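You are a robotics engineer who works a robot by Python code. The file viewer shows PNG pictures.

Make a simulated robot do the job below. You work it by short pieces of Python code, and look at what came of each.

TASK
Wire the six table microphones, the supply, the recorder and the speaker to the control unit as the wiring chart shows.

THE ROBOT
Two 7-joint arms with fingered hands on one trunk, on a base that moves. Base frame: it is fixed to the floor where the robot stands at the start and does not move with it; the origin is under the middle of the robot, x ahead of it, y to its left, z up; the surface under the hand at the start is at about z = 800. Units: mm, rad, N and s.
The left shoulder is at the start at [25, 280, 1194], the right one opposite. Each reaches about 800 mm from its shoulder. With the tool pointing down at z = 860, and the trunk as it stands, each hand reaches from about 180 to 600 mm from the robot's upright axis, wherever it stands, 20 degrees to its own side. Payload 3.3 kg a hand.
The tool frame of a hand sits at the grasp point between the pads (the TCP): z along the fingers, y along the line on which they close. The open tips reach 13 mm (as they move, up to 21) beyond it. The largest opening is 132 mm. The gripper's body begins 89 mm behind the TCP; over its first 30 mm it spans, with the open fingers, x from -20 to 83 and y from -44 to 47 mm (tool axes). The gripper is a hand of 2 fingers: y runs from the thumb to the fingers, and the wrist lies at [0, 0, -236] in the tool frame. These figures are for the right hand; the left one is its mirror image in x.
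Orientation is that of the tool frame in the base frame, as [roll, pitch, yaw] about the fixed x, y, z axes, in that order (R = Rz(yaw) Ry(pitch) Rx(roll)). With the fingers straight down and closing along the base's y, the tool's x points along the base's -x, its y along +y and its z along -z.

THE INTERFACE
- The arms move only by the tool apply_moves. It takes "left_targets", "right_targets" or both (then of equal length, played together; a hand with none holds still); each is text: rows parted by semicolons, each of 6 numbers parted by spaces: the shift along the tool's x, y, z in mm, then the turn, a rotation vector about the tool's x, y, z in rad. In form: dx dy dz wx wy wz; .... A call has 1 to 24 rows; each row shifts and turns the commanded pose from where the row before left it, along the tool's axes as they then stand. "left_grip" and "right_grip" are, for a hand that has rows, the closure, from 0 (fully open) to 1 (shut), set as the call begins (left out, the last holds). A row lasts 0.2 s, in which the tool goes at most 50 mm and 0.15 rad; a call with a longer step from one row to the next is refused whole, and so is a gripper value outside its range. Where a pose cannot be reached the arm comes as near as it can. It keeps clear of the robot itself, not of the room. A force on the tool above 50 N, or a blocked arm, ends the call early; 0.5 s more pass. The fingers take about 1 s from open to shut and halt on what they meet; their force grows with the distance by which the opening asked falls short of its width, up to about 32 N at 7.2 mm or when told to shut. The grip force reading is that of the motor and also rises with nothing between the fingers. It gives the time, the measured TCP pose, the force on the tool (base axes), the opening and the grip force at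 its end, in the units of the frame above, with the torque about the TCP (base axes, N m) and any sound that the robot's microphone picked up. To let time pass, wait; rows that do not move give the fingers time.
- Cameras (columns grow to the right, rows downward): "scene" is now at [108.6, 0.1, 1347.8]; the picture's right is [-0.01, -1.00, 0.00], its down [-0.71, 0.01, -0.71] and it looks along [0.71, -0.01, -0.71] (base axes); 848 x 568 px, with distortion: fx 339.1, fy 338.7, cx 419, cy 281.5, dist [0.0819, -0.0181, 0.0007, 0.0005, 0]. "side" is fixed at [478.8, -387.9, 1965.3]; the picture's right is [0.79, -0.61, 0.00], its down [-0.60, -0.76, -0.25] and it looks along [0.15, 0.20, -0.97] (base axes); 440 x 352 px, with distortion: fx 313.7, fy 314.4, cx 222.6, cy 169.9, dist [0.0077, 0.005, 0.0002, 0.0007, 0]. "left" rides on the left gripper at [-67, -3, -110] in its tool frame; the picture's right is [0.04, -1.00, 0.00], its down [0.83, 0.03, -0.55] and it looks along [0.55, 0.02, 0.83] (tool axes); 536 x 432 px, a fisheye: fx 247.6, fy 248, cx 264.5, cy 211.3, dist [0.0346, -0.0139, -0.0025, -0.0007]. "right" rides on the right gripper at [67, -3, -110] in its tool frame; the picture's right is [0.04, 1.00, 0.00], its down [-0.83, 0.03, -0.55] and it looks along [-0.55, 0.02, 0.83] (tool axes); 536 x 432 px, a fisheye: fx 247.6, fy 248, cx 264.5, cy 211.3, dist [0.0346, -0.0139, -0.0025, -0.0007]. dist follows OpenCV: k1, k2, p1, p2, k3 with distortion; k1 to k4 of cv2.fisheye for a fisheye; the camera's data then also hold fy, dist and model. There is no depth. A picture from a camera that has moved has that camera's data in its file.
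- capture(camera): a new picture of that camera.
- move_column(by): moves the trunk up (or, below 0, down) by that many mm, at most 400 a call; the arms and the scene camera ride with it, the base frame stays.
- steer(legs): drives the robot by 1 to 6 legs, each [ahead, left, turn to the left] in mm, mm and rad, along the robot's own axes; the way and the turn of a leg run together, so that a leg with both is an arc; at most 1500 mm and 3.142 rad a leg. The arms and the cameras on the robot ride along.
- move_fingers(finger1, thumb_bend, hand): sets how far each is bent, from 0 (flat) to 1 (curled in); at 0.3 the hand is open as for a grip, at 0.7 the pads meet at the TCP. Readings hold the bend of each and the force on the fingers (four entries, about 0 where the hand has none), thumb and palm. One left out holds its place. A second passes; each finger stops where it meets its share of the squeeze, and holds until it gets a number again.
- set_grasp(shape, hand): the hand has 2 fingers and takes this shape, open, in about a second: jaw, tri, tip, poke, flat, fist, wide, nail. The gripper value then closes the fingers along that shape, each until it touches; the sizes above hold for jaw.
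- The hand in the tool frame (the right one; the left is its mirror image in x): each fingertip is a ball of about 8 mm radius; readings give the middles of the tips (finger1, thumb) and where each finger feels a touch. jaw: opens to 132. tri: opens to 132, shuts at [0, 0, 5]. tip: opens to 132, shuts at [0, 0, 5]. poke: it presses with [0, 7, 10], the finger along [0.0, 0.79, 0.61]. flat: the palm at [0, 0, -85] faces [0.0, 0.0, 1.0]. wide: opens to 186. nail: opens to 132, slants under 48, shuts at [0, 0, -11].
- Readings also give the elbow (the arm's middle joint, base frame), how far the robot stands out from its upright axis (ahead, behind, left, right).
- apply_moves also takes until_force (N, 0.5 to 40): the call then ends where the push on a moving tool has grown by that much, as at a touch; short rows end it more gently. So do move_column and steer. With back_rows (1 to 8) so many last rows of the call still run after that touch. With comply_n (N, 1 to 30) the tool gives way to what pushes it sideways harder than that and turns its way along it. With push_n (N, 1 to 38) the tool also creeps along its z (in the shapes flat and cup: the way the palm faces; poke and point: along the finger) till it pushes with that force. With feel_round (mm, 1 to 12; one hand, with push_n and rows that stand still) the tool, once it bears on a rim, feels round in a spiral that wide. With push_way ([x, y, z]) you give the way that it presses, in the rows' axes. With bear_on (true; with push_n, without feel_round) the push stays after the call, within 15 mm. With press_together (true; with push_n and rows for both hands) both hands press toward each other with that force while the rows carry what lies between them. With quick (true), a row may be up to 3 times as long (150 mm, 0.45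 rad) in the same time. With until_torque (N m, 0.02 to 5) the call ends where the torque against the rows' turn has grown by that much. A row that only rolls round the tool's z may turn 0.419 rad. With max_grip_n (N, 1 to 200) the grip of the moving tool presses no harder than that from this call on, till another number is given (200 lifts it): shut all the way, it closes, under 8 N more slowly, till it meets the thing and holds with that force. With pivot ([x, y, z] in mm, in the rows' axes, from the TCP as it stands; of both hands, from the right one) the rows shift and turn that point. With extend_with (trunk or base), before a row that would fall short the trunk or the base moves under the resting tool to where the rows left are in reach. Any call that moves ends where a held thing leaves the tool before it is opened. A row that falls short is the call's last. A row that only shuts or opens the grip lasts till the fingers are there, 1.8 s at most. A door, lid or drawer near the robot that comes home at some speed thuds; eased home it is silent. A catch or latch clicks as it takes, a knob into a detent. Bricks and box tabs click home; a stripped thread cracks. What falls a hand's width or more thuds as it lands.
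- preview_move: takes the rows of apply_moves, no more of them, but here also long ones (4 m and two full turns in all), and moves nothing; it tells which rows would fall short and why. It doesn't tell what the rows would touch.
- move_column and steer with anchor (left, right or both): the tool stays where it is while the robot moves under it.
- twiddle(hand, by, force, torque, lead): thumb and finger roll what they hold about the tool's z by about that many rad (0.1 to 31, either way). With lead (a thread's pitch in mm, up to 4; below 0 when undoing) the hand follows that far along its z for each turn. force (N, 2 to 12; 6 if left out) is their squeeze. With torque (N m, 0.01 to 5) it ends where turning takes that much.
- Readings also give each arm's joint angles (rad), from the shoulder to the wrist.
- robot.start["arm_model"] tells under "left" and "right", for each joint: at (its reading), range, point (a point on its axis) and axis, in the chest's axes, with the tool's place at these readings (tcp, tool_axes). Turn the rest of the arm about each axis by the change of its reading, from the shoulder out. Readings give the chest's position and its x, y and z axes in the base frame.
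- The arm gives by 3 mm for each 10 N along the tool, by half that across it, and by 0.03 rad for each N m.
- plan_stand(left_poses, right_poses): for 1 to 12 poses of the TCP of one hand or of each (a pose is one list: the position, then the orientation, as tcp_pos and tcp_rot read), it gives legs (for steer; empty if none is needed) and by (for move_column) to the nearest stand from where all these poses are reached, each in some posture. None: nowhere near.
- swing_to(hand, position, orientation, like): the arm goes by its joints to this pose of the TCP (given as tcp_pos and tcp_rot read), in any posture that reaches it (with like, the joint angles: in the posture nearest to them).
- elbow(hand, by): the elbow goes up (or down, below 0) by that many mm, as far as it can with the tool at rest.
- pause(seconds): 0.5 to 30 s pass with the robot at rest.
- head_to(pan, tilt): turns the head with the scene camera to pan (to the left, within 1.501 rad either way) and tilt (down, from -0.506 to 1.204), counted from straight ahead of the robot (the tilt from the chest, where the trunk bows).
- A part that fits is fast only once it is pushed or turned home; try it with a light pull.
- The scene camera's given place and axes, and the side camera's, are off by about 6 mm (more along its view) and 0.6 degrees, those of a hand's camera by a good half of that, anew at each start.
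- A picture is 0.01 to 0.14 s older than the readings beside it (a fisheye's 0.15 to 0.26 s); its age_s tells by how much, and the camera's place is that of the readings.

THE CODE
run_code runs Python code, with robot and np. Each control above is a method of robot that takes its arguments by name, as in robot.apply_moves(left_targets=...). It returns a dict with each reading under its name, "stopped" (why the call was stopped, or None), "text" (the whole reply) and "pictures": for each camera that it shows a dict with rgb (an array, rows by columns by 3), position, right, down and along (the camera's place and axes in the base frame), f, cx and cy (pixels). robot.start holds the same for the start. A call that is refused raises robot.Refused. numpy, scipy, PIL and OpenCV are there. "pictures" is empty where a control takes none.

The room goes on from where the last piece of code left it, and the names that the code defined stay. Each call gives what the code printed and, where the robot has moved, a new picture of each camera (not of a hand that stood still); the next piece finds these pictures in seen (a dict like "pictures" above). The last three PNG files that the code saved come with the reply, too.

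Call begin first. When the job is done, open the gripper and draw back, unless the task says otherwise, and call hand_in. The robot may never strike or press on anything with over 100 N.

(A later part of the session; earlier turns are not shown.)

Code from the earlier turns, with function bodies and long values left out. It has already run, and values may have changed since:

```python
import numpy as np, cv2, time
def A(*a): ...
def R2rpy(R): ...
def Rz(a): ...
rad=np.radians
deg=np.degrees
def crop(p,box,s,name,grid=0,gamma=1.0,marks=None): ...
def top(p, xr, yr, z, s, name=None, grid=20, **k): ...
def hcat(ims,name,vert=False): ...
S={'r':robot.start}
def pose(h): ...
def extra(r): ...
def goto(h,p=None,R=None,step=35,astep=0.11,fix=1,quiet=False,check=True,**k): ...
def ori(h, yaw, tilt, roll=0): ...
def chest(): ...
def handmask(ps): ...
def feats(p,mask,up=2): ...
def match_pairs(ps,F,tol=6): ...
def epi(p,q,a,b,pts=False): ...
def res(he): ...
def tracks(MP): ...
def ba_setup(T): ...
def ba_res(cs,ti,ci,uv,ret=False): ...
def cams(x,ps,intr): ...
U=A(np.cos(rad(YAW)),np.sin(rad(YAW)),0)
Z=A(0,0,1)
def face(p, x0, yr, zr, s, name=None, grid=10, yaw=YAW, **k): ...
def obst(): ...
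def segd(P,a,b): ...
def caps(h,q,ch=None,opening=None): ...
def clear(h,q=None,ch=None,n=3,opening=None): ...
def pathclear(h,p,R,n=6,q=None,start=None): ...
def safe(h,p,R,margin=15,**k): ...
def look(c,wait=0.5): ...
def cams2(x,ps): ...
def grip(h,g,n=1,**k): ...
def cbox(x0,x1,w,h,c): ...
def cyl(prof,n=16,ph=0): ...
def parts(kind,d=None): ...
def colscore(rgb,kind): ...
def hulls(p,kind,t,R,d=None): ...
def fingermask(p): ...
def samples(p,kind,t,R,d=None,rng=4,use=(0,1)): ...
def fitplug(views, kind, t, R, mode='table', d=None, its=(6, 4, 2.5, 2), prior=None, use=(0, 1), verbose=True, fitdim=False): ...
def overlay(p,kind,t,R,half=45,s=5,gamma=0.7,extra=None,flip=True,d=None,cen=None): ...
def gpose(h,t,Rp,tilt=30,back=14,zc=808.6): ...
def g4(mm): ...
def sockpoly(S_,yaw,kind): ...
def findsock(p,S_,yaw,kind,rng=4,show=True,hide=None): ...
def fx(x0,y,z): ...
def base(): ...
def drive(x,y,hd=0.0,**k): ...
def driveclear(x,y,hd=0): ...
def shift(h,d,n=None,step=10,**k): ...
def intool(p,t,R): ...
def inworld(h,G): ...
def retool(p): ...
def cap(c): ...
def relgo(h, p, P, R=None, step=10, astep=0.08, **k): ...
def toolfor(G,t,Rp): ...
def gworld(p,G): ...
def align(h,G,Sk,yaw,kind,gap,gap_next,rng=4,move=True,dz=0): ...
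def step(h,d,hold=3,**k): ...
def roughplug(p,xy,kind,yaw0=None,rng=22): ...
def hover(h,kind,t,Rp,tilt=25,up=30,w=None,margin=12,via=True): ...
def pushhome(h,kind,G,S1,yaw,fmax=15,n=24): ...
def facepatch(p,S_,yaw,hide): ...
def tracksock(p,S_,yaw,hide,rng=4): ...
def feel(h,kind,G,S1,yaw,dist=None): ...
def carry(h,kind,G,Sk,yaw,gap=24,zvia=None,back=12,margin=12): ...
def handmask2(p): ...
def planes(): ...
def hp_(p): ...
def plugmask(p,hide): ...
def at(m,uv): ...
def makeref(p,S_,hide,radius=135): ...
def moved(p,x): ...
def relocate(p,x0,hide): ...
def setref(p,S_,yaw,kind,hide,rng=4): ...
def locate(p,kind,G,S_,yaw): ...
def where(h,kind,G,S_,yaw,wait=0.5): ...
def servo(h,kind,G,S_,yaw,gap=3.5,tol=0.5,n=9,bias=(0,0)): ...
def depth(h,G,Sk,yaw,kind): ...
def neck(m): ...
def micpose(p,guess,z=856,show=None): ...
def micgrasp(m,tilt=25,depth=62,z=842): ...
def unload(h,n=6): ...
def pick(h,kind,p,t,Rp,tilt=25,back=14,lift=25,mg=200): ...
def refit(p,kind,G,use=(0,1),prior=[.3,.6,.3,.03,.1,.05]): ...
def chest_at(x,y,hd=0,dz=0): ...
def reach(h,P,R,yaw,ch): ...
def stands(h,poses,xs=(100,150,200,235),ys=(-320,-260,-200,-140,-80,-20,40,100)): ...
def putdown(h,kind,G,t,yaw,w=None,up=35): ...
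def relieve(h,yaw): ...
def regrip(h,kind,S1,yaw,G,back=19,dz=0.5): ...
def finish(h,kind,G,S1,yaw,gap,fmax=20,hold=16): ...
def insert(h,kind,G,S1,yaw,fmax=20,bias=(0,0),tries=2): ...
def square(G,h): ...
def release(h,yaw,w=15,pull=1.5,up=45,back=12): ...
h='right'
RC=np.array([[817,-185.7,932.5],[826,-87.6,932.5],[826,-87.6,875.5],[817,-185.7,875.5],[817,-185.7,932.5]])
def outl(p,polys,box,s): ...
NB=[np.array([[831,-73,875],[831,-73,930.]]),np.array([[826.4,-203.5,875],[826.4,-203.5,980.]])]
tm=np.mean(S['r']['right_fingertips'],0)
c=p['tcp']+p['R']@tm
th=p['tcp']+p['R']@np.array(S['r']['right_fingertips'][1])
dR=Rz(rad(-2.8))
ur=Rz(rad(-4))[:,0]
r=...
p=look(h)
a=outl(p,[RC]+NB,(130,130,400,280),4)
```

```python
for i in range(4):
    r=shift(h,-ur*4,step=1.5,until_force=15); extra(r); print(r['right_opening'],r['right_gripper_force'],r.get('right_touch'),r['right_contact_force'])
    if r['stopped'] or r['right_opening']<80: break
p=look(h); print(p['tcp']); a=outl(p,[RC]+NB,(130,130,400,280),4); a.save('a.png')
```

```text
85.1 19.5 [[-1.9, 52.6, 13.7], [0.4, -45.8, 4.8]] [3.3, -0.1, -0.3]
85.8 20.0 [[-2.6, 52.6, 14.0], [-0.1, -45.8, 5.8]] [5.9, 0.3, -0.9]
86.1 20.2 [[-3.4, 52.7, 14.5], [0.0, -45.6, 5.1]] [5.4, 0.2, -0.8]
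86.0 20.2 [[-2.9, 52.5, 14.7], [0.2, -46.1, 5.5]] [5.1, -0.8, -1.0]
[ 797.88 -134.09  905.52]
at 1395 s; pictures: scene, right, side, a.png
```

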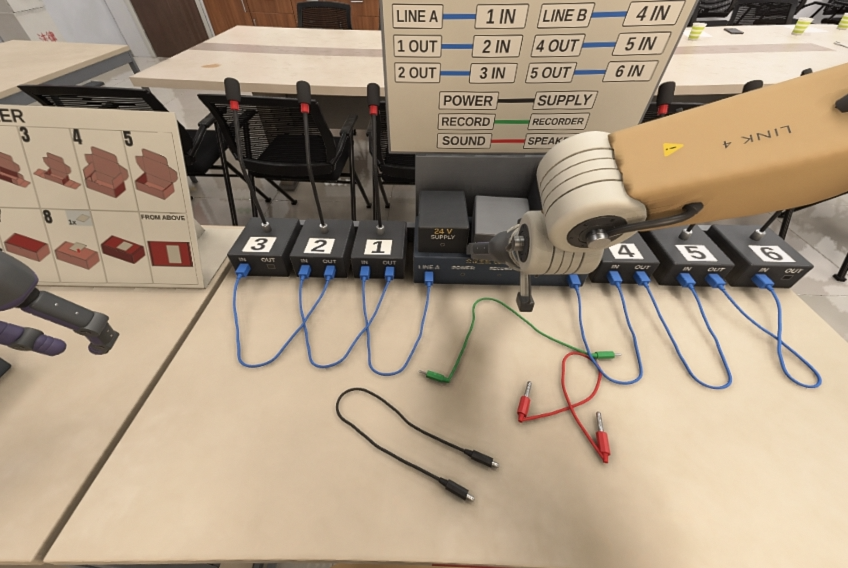

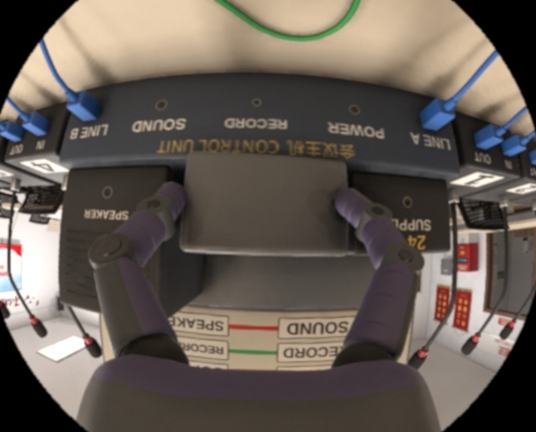

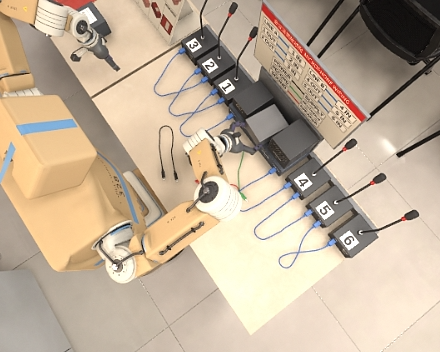

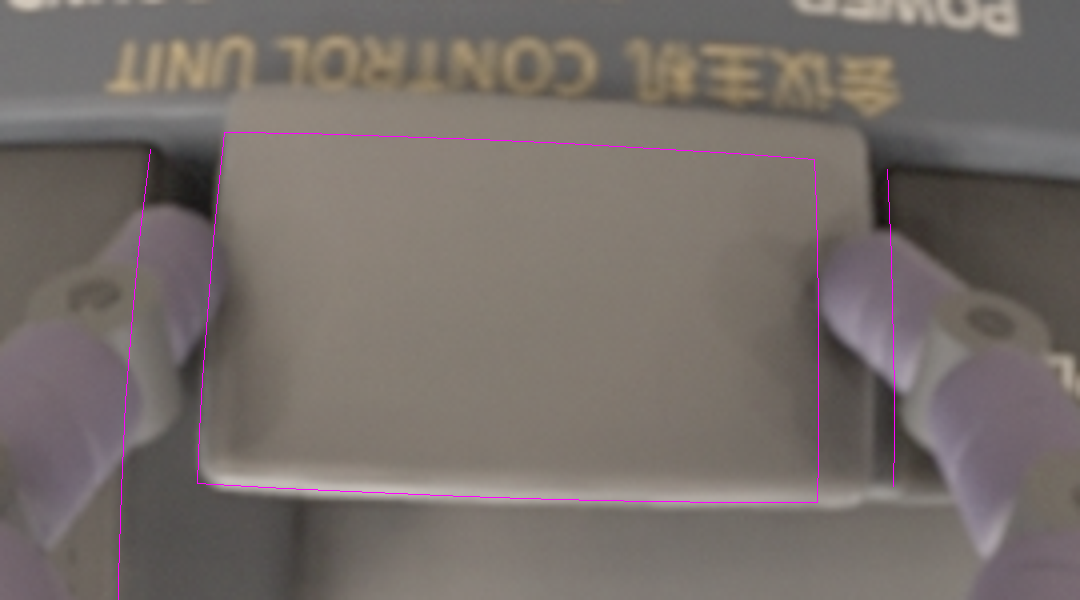

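```python
r=shift(h,ur*1.5); r=grip(h,g4(108),n=3); print(r['right_opening'])
p=look(h); R=ori(h,-5,40); tm=np.mean(S['r']['right_fingertips'],0); c=p['tcp']+p['R']@tm; print(c)
r=relgo(h,p,A(813,c[1]+0.5,903)-R@tm,R,step=3,astep=0.04,until_force=3.5); extra(r); p=look(h); print([p['tcp']+p['R']@np.array(q) for q in S['r']['right_fingertips']],S['r'].get('right_touch'))
r=grip(h,1.0,n=5,max_grip_n=25); print(r['right_opening'],r['right_gripper_force'],r.get('right_touch'),r['right_contact_force'])
p=look(h); a=top(p,(740,960),(-260,-20),932.5,3,None,20,gamma=.6); b=crop(p,(130,100,400,300),3,None,gamma=.6,grid=10); hcat([a,b],'a.png')
```

```text
107.2
[ 800.92 -135.53  901.2 ]
[array([818.07, -72.63, 903.48]), array([ 806.93, -197.43,  903.02])] [[-3.5, 53.2, 13.9], [0.0, -45.8, 4.9]]
94.7 25.1 [[0.2, 53.3, 4.6], [-0.3, -46.6, 5.4]] [0.3, 1.8, 0.2]
at 1402 s; pictures: scene, right, side, a.png
```

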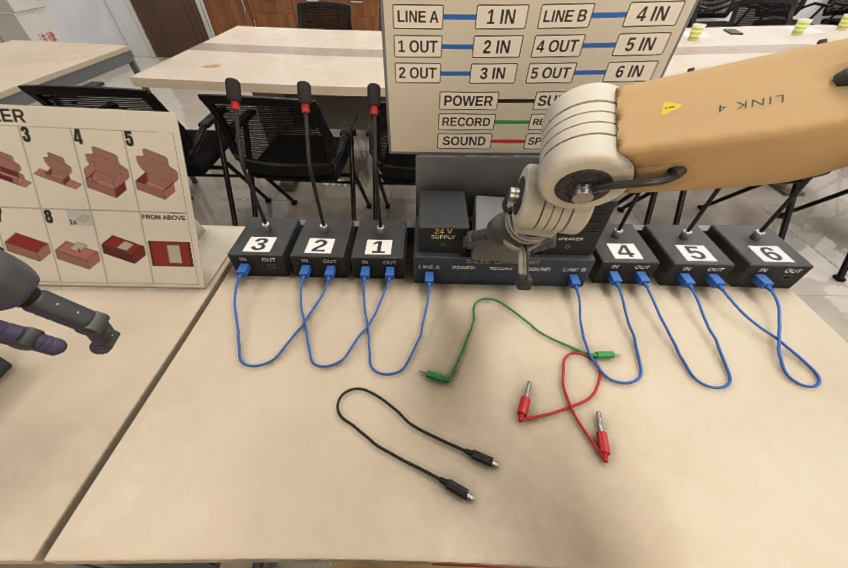

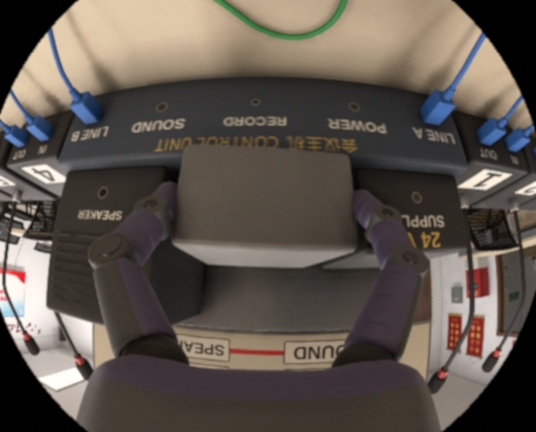

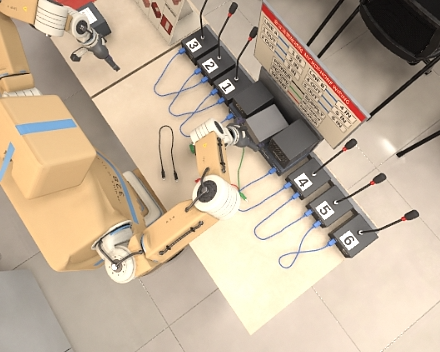

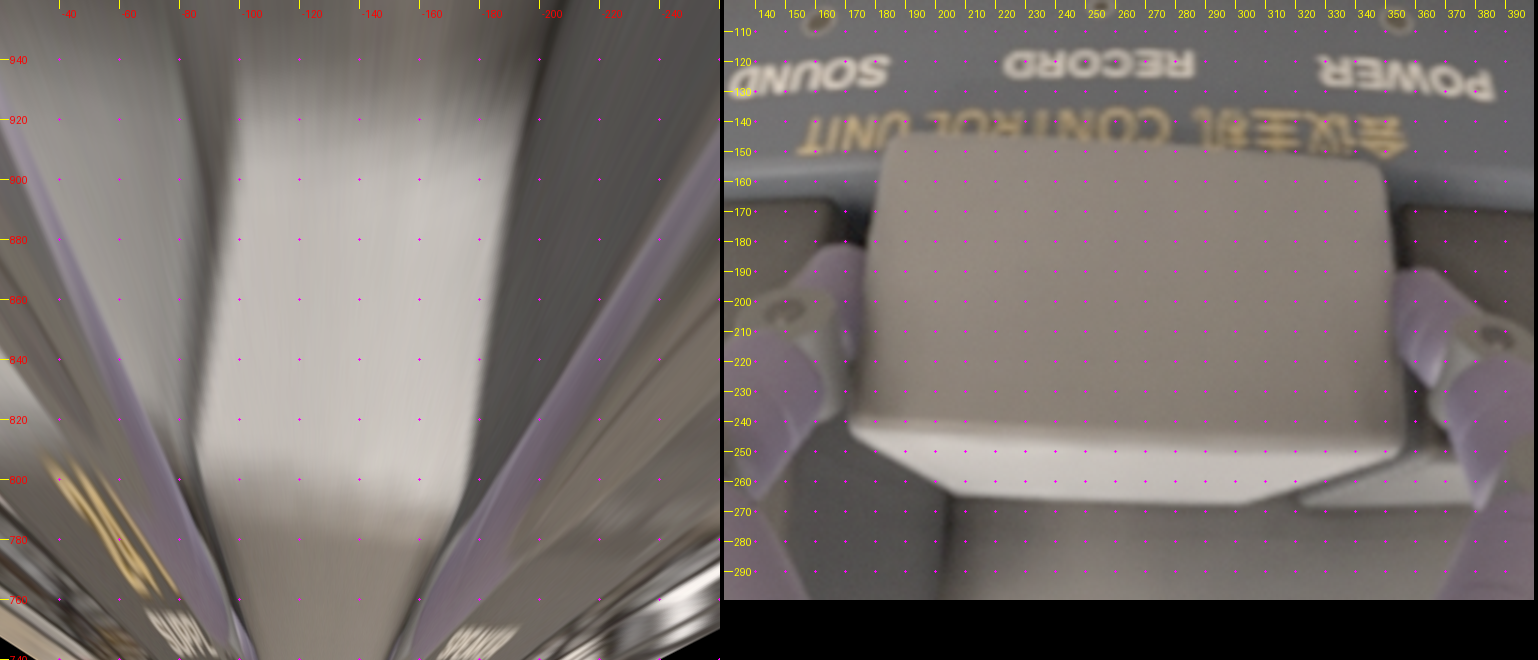

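```python
c=p['tcp']; dR=Rz(rad(4.5))
r=relgo(h,p,c+A(-30,-3,0),dR@p['R'],step=2.5,until_force=15); extra(r); print(r['right_opening'],r['right_contact_force'])
r=shift(h,ur*1.5); r=grip(h,g4(112),n=3)
r=safe(h,A(735,-136,975),ori(h,-3,20),quiet=True,fix=0); p=look(h)
def boxedges(W,D,H):
    x=[-D/2,D/2]; y=[-W/2,W/2]; V=np.array([[a,b,c] for a in x for b in y for c in (0,H)],float); E=[]
    for i in range(8):
        for j in range(i+1,8):
            if (V[i]!=V[j]).sum()==1: E.append((V[i],V[j]))
    return E
def boxpolys(c,yaw,dims=(100,120,57)):
    return [c+np.array([a,b])@Rz(rad(yaw)).T for a,b in boxedges(*dims)]
a=top(p,(740,960),(-260,-20),932.5,3.5,None,10,gamma=.6); a.save('a.png')
```

```text
94.1 [5.3, 0.3, 0.8]
at 1409 s; pictures: scene, right, side, a.png
```

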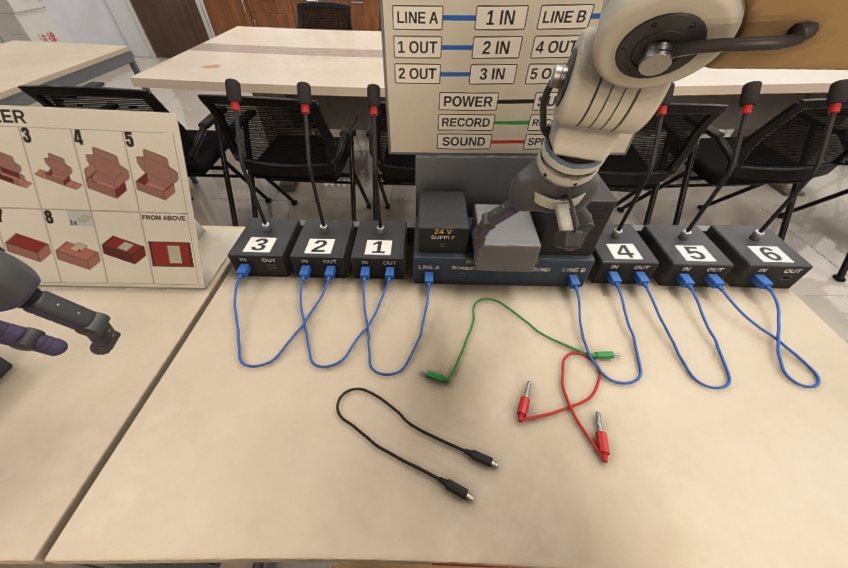

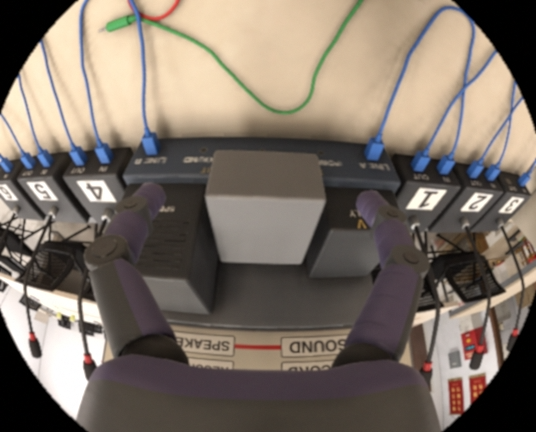

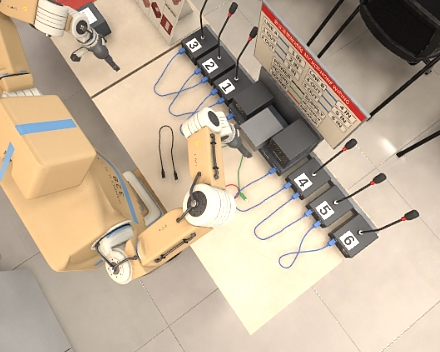

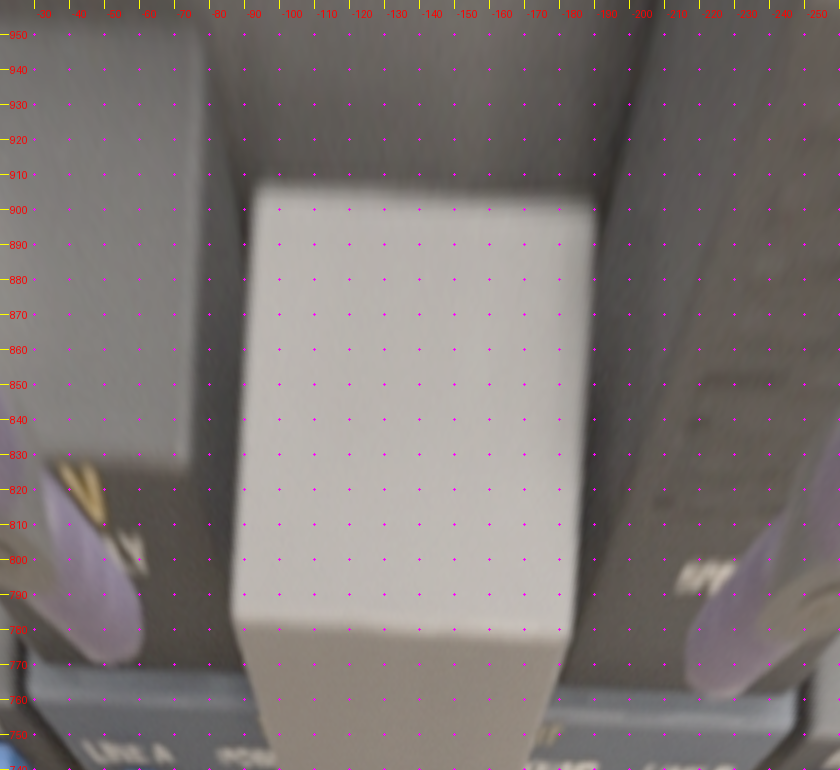

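```python
R=ori(h,-3,20); ur=Rz(rad(-3))[:,0]; r=grip(h,g4(110),n=2); tm=np.mean(S['r']['right_fingertips'],0)
r=relgo(h,p,A(780,-135.5,950)-R@tm,R,step=12); p=look(h)
r=relgo(h,p,A(802,-136.5,912)-R@tm,R,step=5,until_force=4); extra(r)
r=grip(h,1.0,n=5,max_grip_n=25); print(r['right_opening'],r['right_gripper_force'],r.get('right_touch'),r['right_contact_force'])
p=look(h); c0=p['tcp'].copy()
r=shift(h,-ur*12,step=2,until_force=15); r=shift(h,ur*1.5); r=grip(h,g4(108),n=3); p=look(h); print(p['tcp']-c0)
tm=np.mean(S['r']['right_fingertips'],0); c=p['tcp']+p['R']@tm; print(c)
r=relgo(h,p,A(817.5,-137.3,917)-R@tm,R,step=2.5,until_force=3); extra(r); p=look(h); print([p['tcp']+p['R']@np.array(q) for q in S['r']['right_fingertips']],S['r']['right_finger forces'])
a=top(p,(740,960),(-260,-20),932.5,3.5,None,10,gamma=.6); a.save('a.png')
```

```text
92.1 24.7 [[0.7, 48.8, 5.5], [-0.2, -50.7, 3.8]] [-1.5, -1.8, -0.3]
[-13.16   0.65   0.44]
[ 788.79 -134.62  912.35]
[array([820.3 , -74.06, 917.65]), array([ 814.4 , -199.12,  917.73])] [0.2, 0.0, 0.1, 0.0, 0.1, 0.0]
at 1424 s; pictures: scene, right, side, a.png
```

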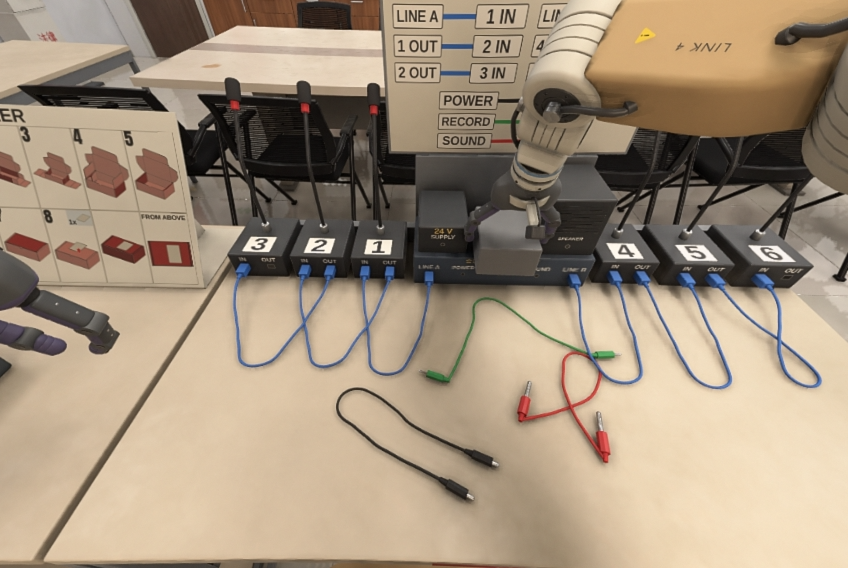

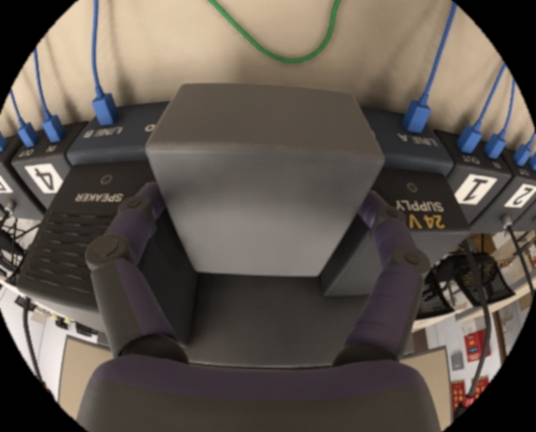

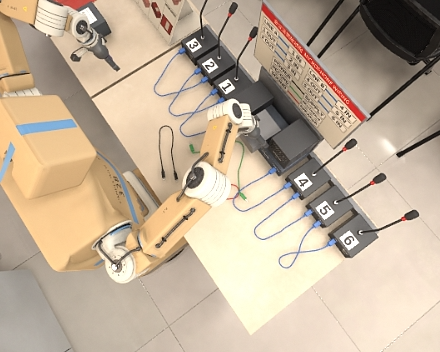

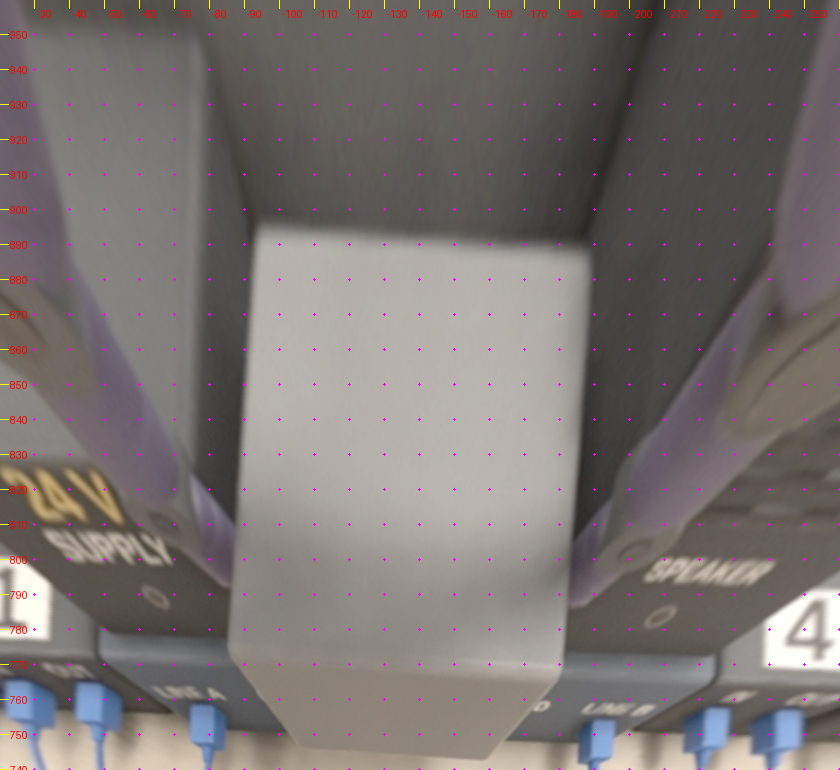

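```python
r=grip(h,1.0,n=6,max_grip_n=200); print(r['right_opening'],r['right_gripper_force'],r.get('right_touch'),r['right_contact_force'])
p0=look(h); RECC=A(831.5,-137,875.5); GR=intool(p0,RECC,Rz(rad(-3))); DR=(98,123,57)
ims=[outl(p0,boxpolys(RECC,-3,DR),(120,60,410,300),2.5)]
for i in range(2):
    r=step(h,Z*4); p=look(h); t,Rr=gworld(p,GR); print(p['tcp'],S['r']['right_mean force'],S['r']['right_moment'],r['right_opening'],r['right_gripper_force'],deg(R2rpy(Rr)))
    ims.append(outl(p,[t+np.array([a,b])@Rr.T for a,b in boxedges(*DR)],(120,60,410,300),2.5))
hcat(ims,'a.png')
```

```text
90.1 32.6 [[-0.3, 50.0, 5.0], [0.0, -49.6, 4.4]] [0.1, 1.0, 0.1]
[ 816.   -136.56  925.23] [0.69, 0.22, -6.32] [0.0, 0.01, 0.02] 90.0 32.0 [-0.05  0.17 -3.06]
[ 818.86 -136.19  927.67] [-0.65, 0.38, -5.68] [0.01, 0.06, 0.02] 90.0 31.9 [ 0.02  0.2  -3.07]
at 1430 s; pictures: scene, right, side
```

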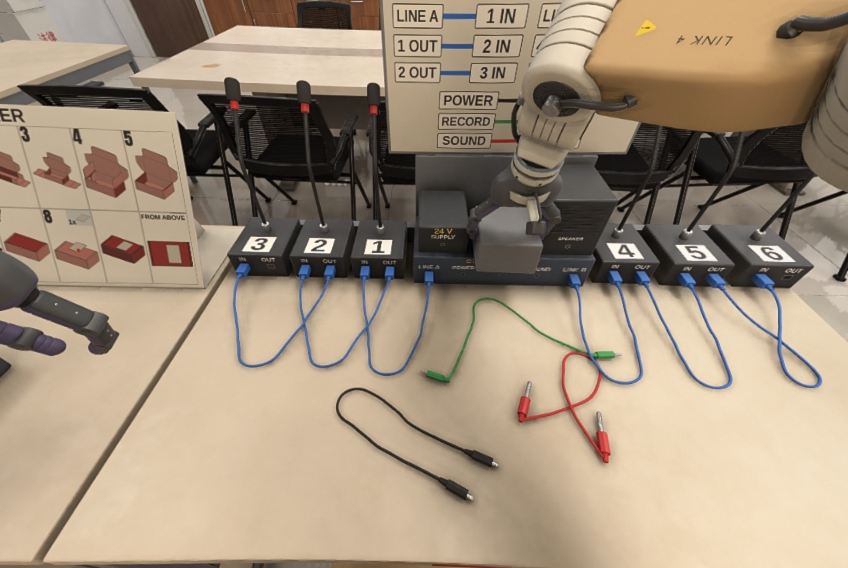

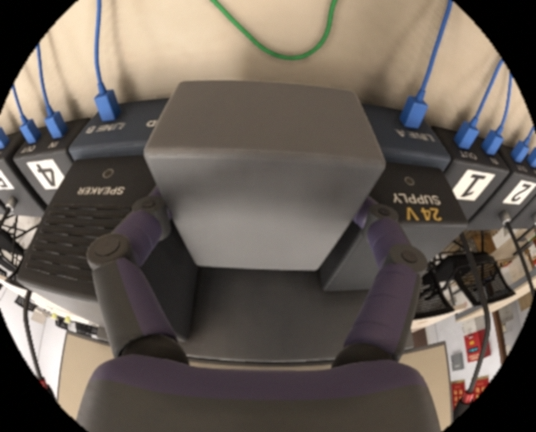

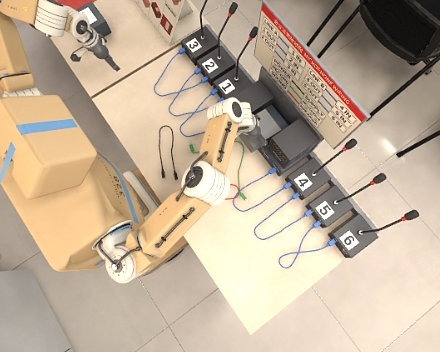

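```python
r=step(h,Z*6-ur*4); p=look(h); t,Rr=gworld(p,GR); print(p['tcp'],S['r']['right_mean force'],S['r']['right_moment'],r['right_opening'])
b=outl(p,[t+np.array([a,b])@Rr.T for a,b in boxedges(*DR)],(120,60,410,300),2.5)
im=hcat([ims[0],b],None); print(im.size); im.save('b.png')
```

```text
[ 813.73 -136.91  934.54] [-0.11, -0.08, -7.22] [0.04, 0.08, 0.02] 90.0
(1458, 600)
at 1431 s; pictures: scene, right, side, b.png
```

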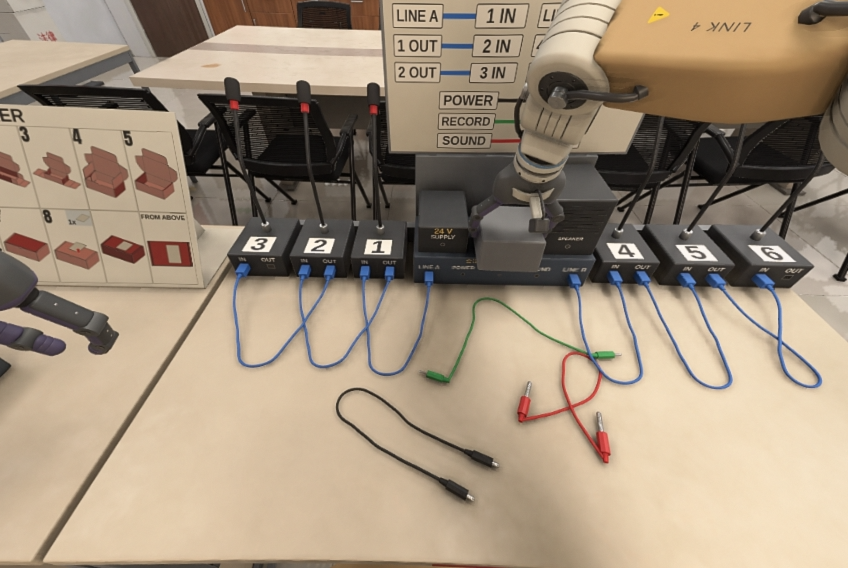

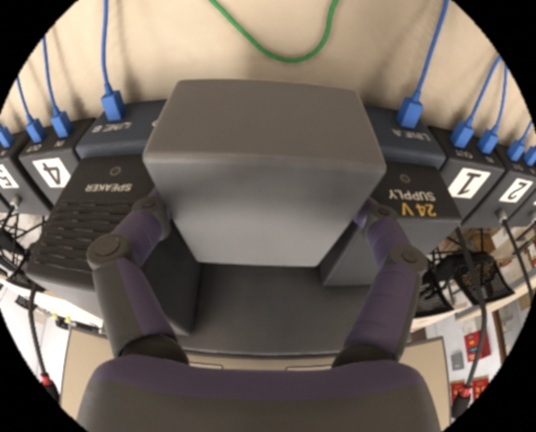

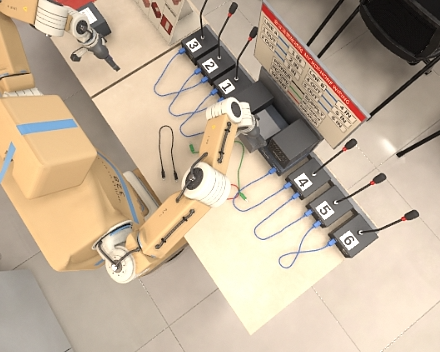

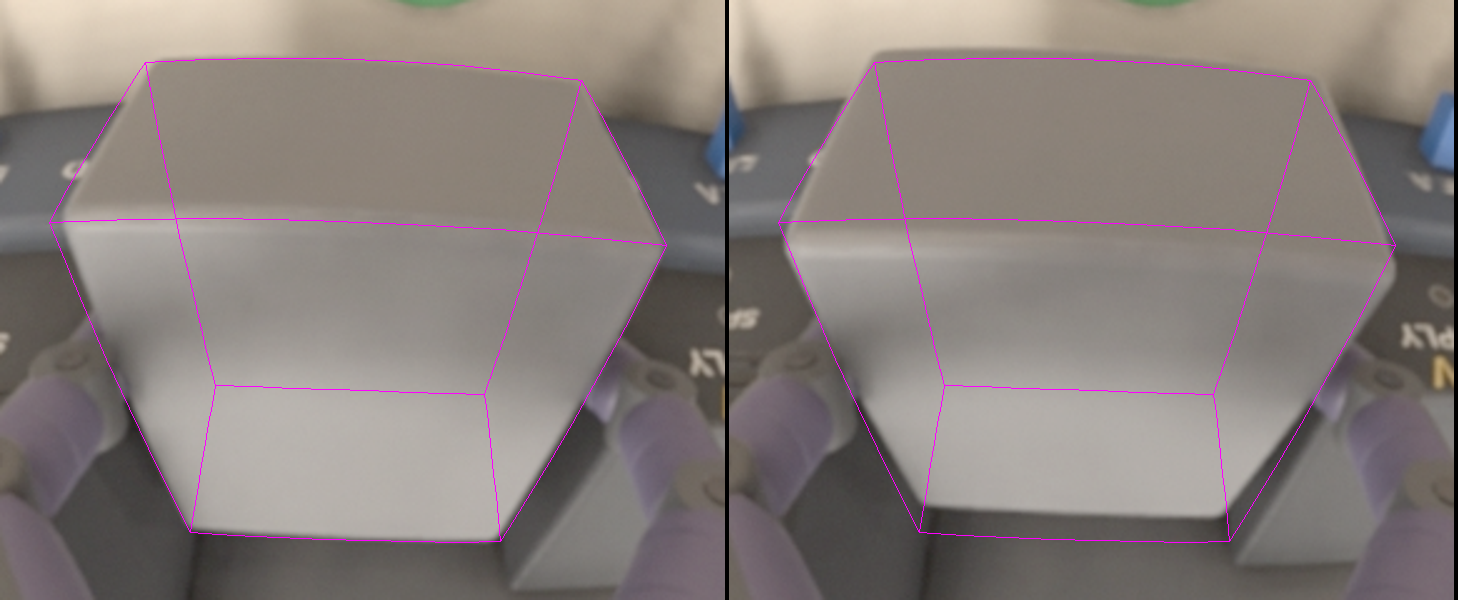

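```python
r=step(h,Z*12,1); print(S['r']['right_contact_force'])
r=shift(h,-ur*110,step=10,until_force=8); extra(r); print(r['stopped'],r['right_contact_force'],r['right_moment'],r['right_opening'])
p=look(h); t,Rr=gworld(p,GR); outl(p,[t+np.array([a,b])@Rr.T for a,b in boxedges(*DR)],(120,60,410,300),2.5).save('a.png')
T=A(515,-440,845)
stands(h,[(T,ori(h,135,20),135),(T,ori(h,-45,20),-45)],xs=(120,160,200,235)); stands(h,[(T,ori(h,177,20),177),(T,ori(h,-3,20),-3)],xs=(120,160,200,235))
```

```text
[0.5, -0.4, -7.2]
None [0.2, 0.5, -7.5] [0.0, 0.1, -0.01] 90.0
        -320   -260   -200   -140    -80    -20     40    100
 120    0.08   0.22   0.25   0.24   0.08   0.00  -0.03  -0.28
 160    0.07   0.23   0.26   0.19   0.18   0.01   0.00  -0.12
 200    0.03   0.06   0.09   0.01   0.00   0.05   0.00  -0.06
 235   -0.12  -0.15  -0.07  -0.24  -0.28  -0.17  -0.08  -0.33
        -320   -260   -200   -140    -80    -20     40    100
 120    0.11   0.24   0.20   0.10   0.00   0.00  -0.09  -0.33
 160    0.25   0.17   0.09   0.07   0.11   0.00   0.00  -0.15
 200    0.16   0.01  -0.14  -0.19  -0.10   0.06   0.00  -0.07
 235    0.04  -0.20  -0.41  -0.47  -0.36  -0.08   0.00  -0.15
at 1437 s; pictures: scene, right, side, a.png
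```

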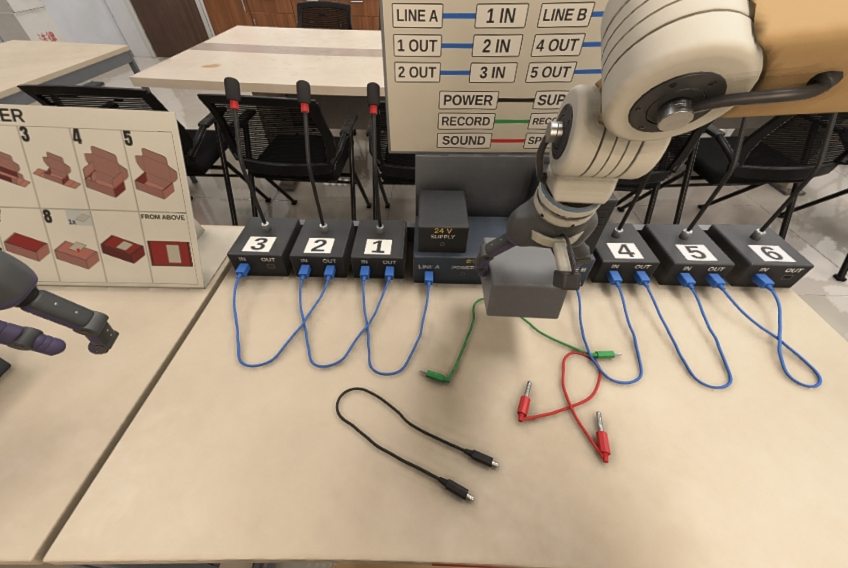

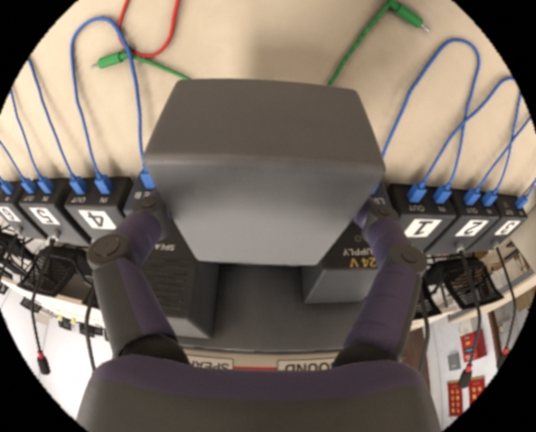

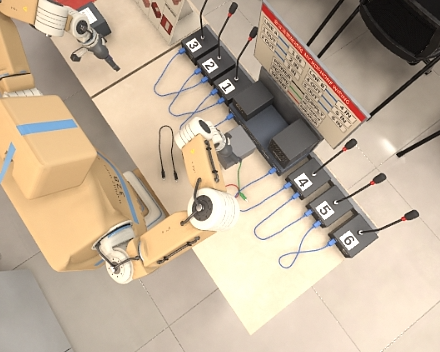

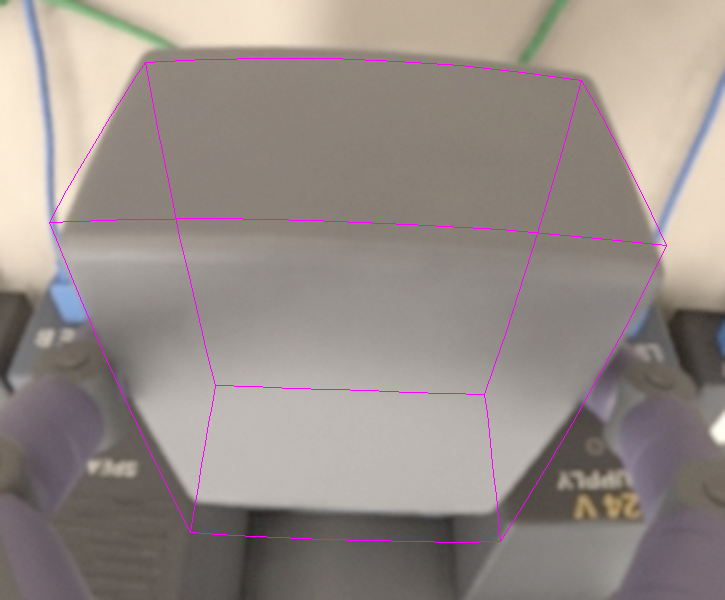

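```python
r=safe(h,A(630,-190,945),ori(h,-3,27),step=15,quiet=True,fix=0); extra(r)
print(driveclear(145,-215)); r=drive(145,-215); print(pose(h)[0],r['right_opening'])
r=safe(h,A(530,-440,930),ori(h,70,27),step=15,astep=0.07,quiet=True,fix=0); extra(r)
r=safe(h,A(530,-440,930),ori(h,150,27),step=15,astep=0.07,quiet=True,fix=0); extra(r); print(r['right_joint angles'],r['right_opening'],r['right_contact_force'])
s=cap('scene'); crop(s,(450,200,848,520),3,'a.png')
```

```text
(197, 'f1', 'speaker', 'right')
base [142.7, -217.3, -0.012] None
[ 540.6 -435.7  945.1] 90.0
[2.19, 0.281, -2.354, 1.339, -1.162, 1.126, -1.688] 90.0 [-0.2, 0.8, -6.5]
at 1451 s; pictures: scene, right, left, side, a.png
```

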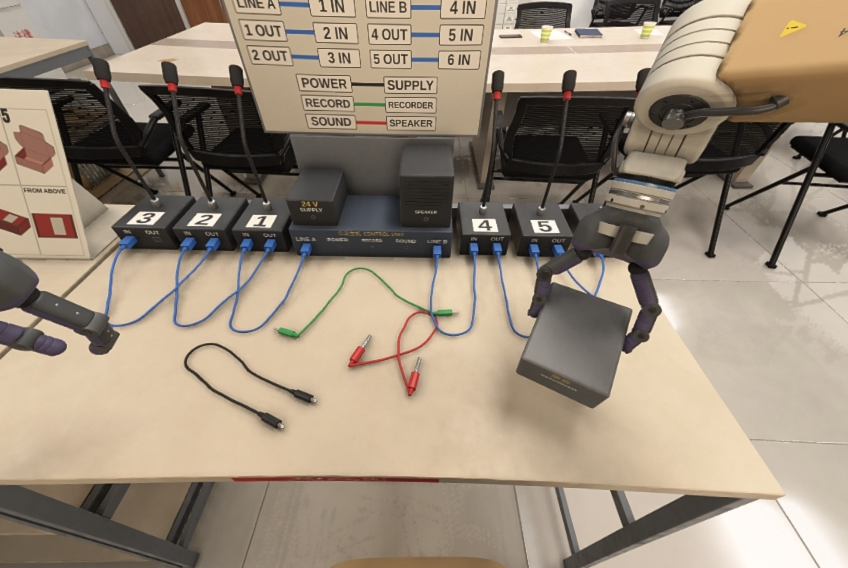

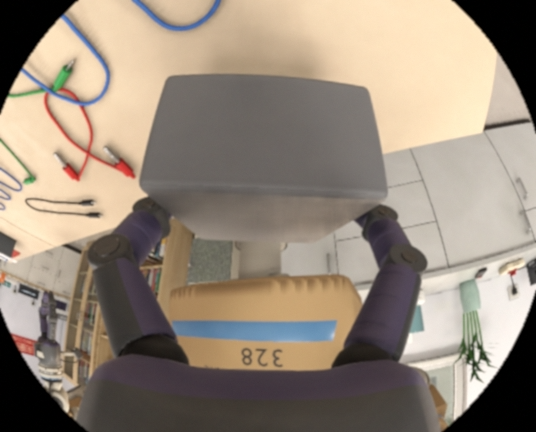

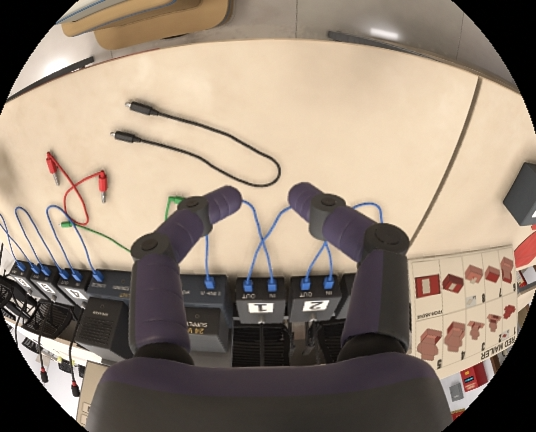

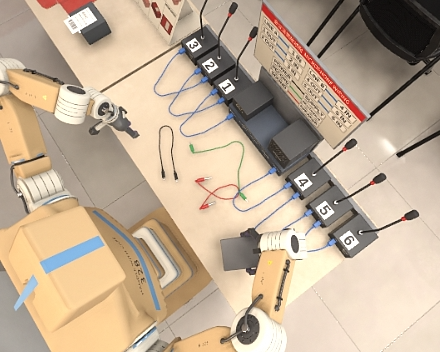

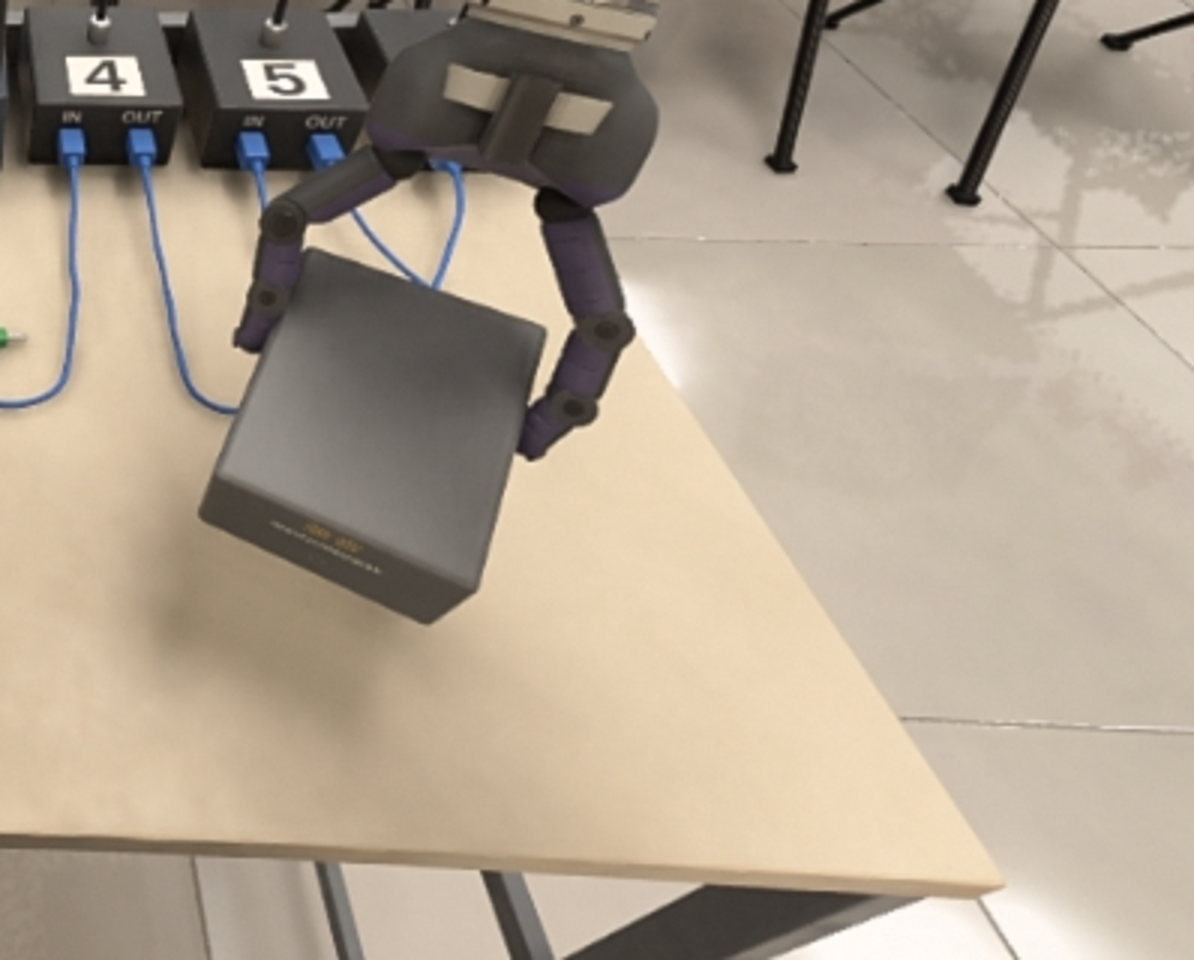

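```python
R=ori(h,150,27); uu=Rz(rad(150))[:,0]
r=goto(h,A(525,-440,885),R,step=10,quiet=True,fix=0,until_force=4); print(r['stopped'],r['right_contact_force'])
for i in range(16):
    z=pose(h)[0][2]; F=S['r']['right_contact_force']
    if z<838 or F[2]>1.0: break
    dz=4 if z>852 else 1.5
    r=step(h,-Z*dz-uu*(1.0 if (F[2]>-5.5 and z>850) else 0),1); print(r['right_tcp_pos'],r['right_contact_force'],r['right_moment'])
p=look(h); t,Rr=gworld(p,GR); print(t); outl(p,[t+np.array([a,b])@Rr.T for a,b in boxedges(*DR)],(120,60,410,300),2.5).save('a.png')
```

```text
None [-0.1, -0.4, -6.6]
[523.4, -440.3, 879.0] [-0.2, 0.3, -7.3] [-0.06, -0.08, 0.0]
[523.5, -440.6, 875.3] [1.0, -0.6, -6.3] [0.0, -0.04, -0.01]
[523.6, -440.3, 872.8] [-0.2, -0.2, -7.2] [-0.05, -0.1, 0.02]
[523.9, -440.7, 868.6] [1.1, 0.2, -5.9] [-0.04, -0.01, 0.02]
[524.2, -440.5, 864.6] [1.3, 0.6, -4.4] [-0.05, 0.11, 0.02]
[524.0, -442.0, 860.9] [3.1, -0.9, -1.9] [-0.02, 0.04, 0.0]
[527.0, -441.0, 857.9] [1.8, -0.7, -2.7] [0.05, 0.08, 0.03]
[525.9, -443.8, 853.5] [2.8, -1.2, -1.6] [0.03, 0.16, 0.02]
[525.9, -442.9, 850.9] [-0.1, -1.6, 2.0] [0.06, 0.14, 0.0]
[ 508.47 -431.07  806.88]
at 1459 s; pictures: scene, right, side, a.png
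```

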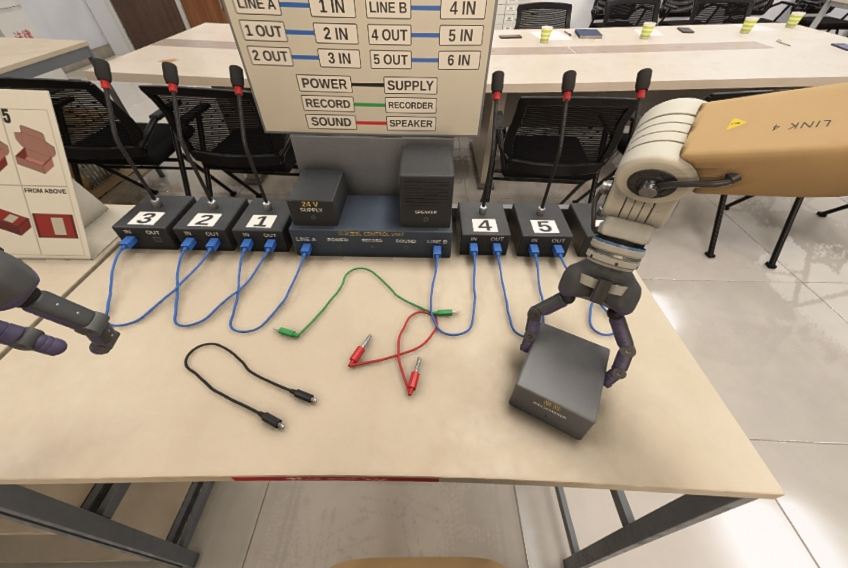

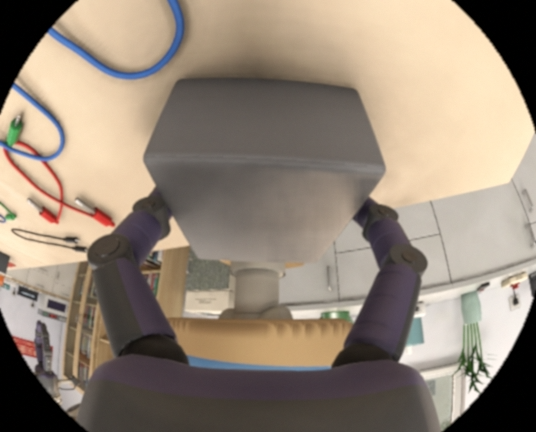

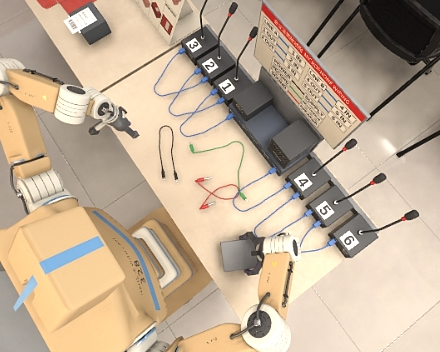

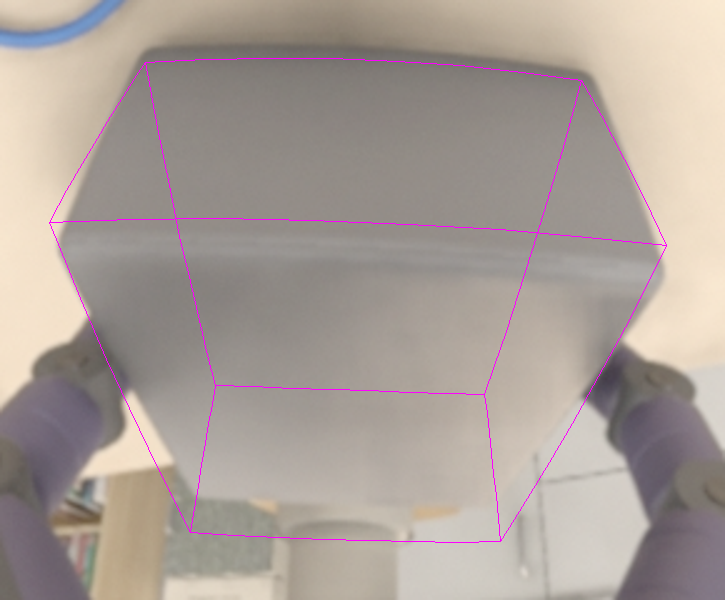

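```python
r=step(h,-Z*1,2); print(r['right_contact_force'])
r=grip(h,g4(116),n=4); extra(r)
r=shift(h,Z*60,step=12,until_force=6); extra(r)
r=safe(h,A(515,-435,925),ori(h,60,20),quiet=True,fix=0)
r=safe(h,A(485,-418,915),ori(h,-30,20),quiet=True,fix=0); p=look(h); pr1=p
top(p,(410,620),(-540,-330),857,4,'a.png',10,gamma=.7); crop(p,(150,80,390,280),4,'b.png',gamma=.6)
```

```text
[0.2, -1.9, 5.6]
at 1474 s; pictures: scene, right, side, a.png, b.png
```

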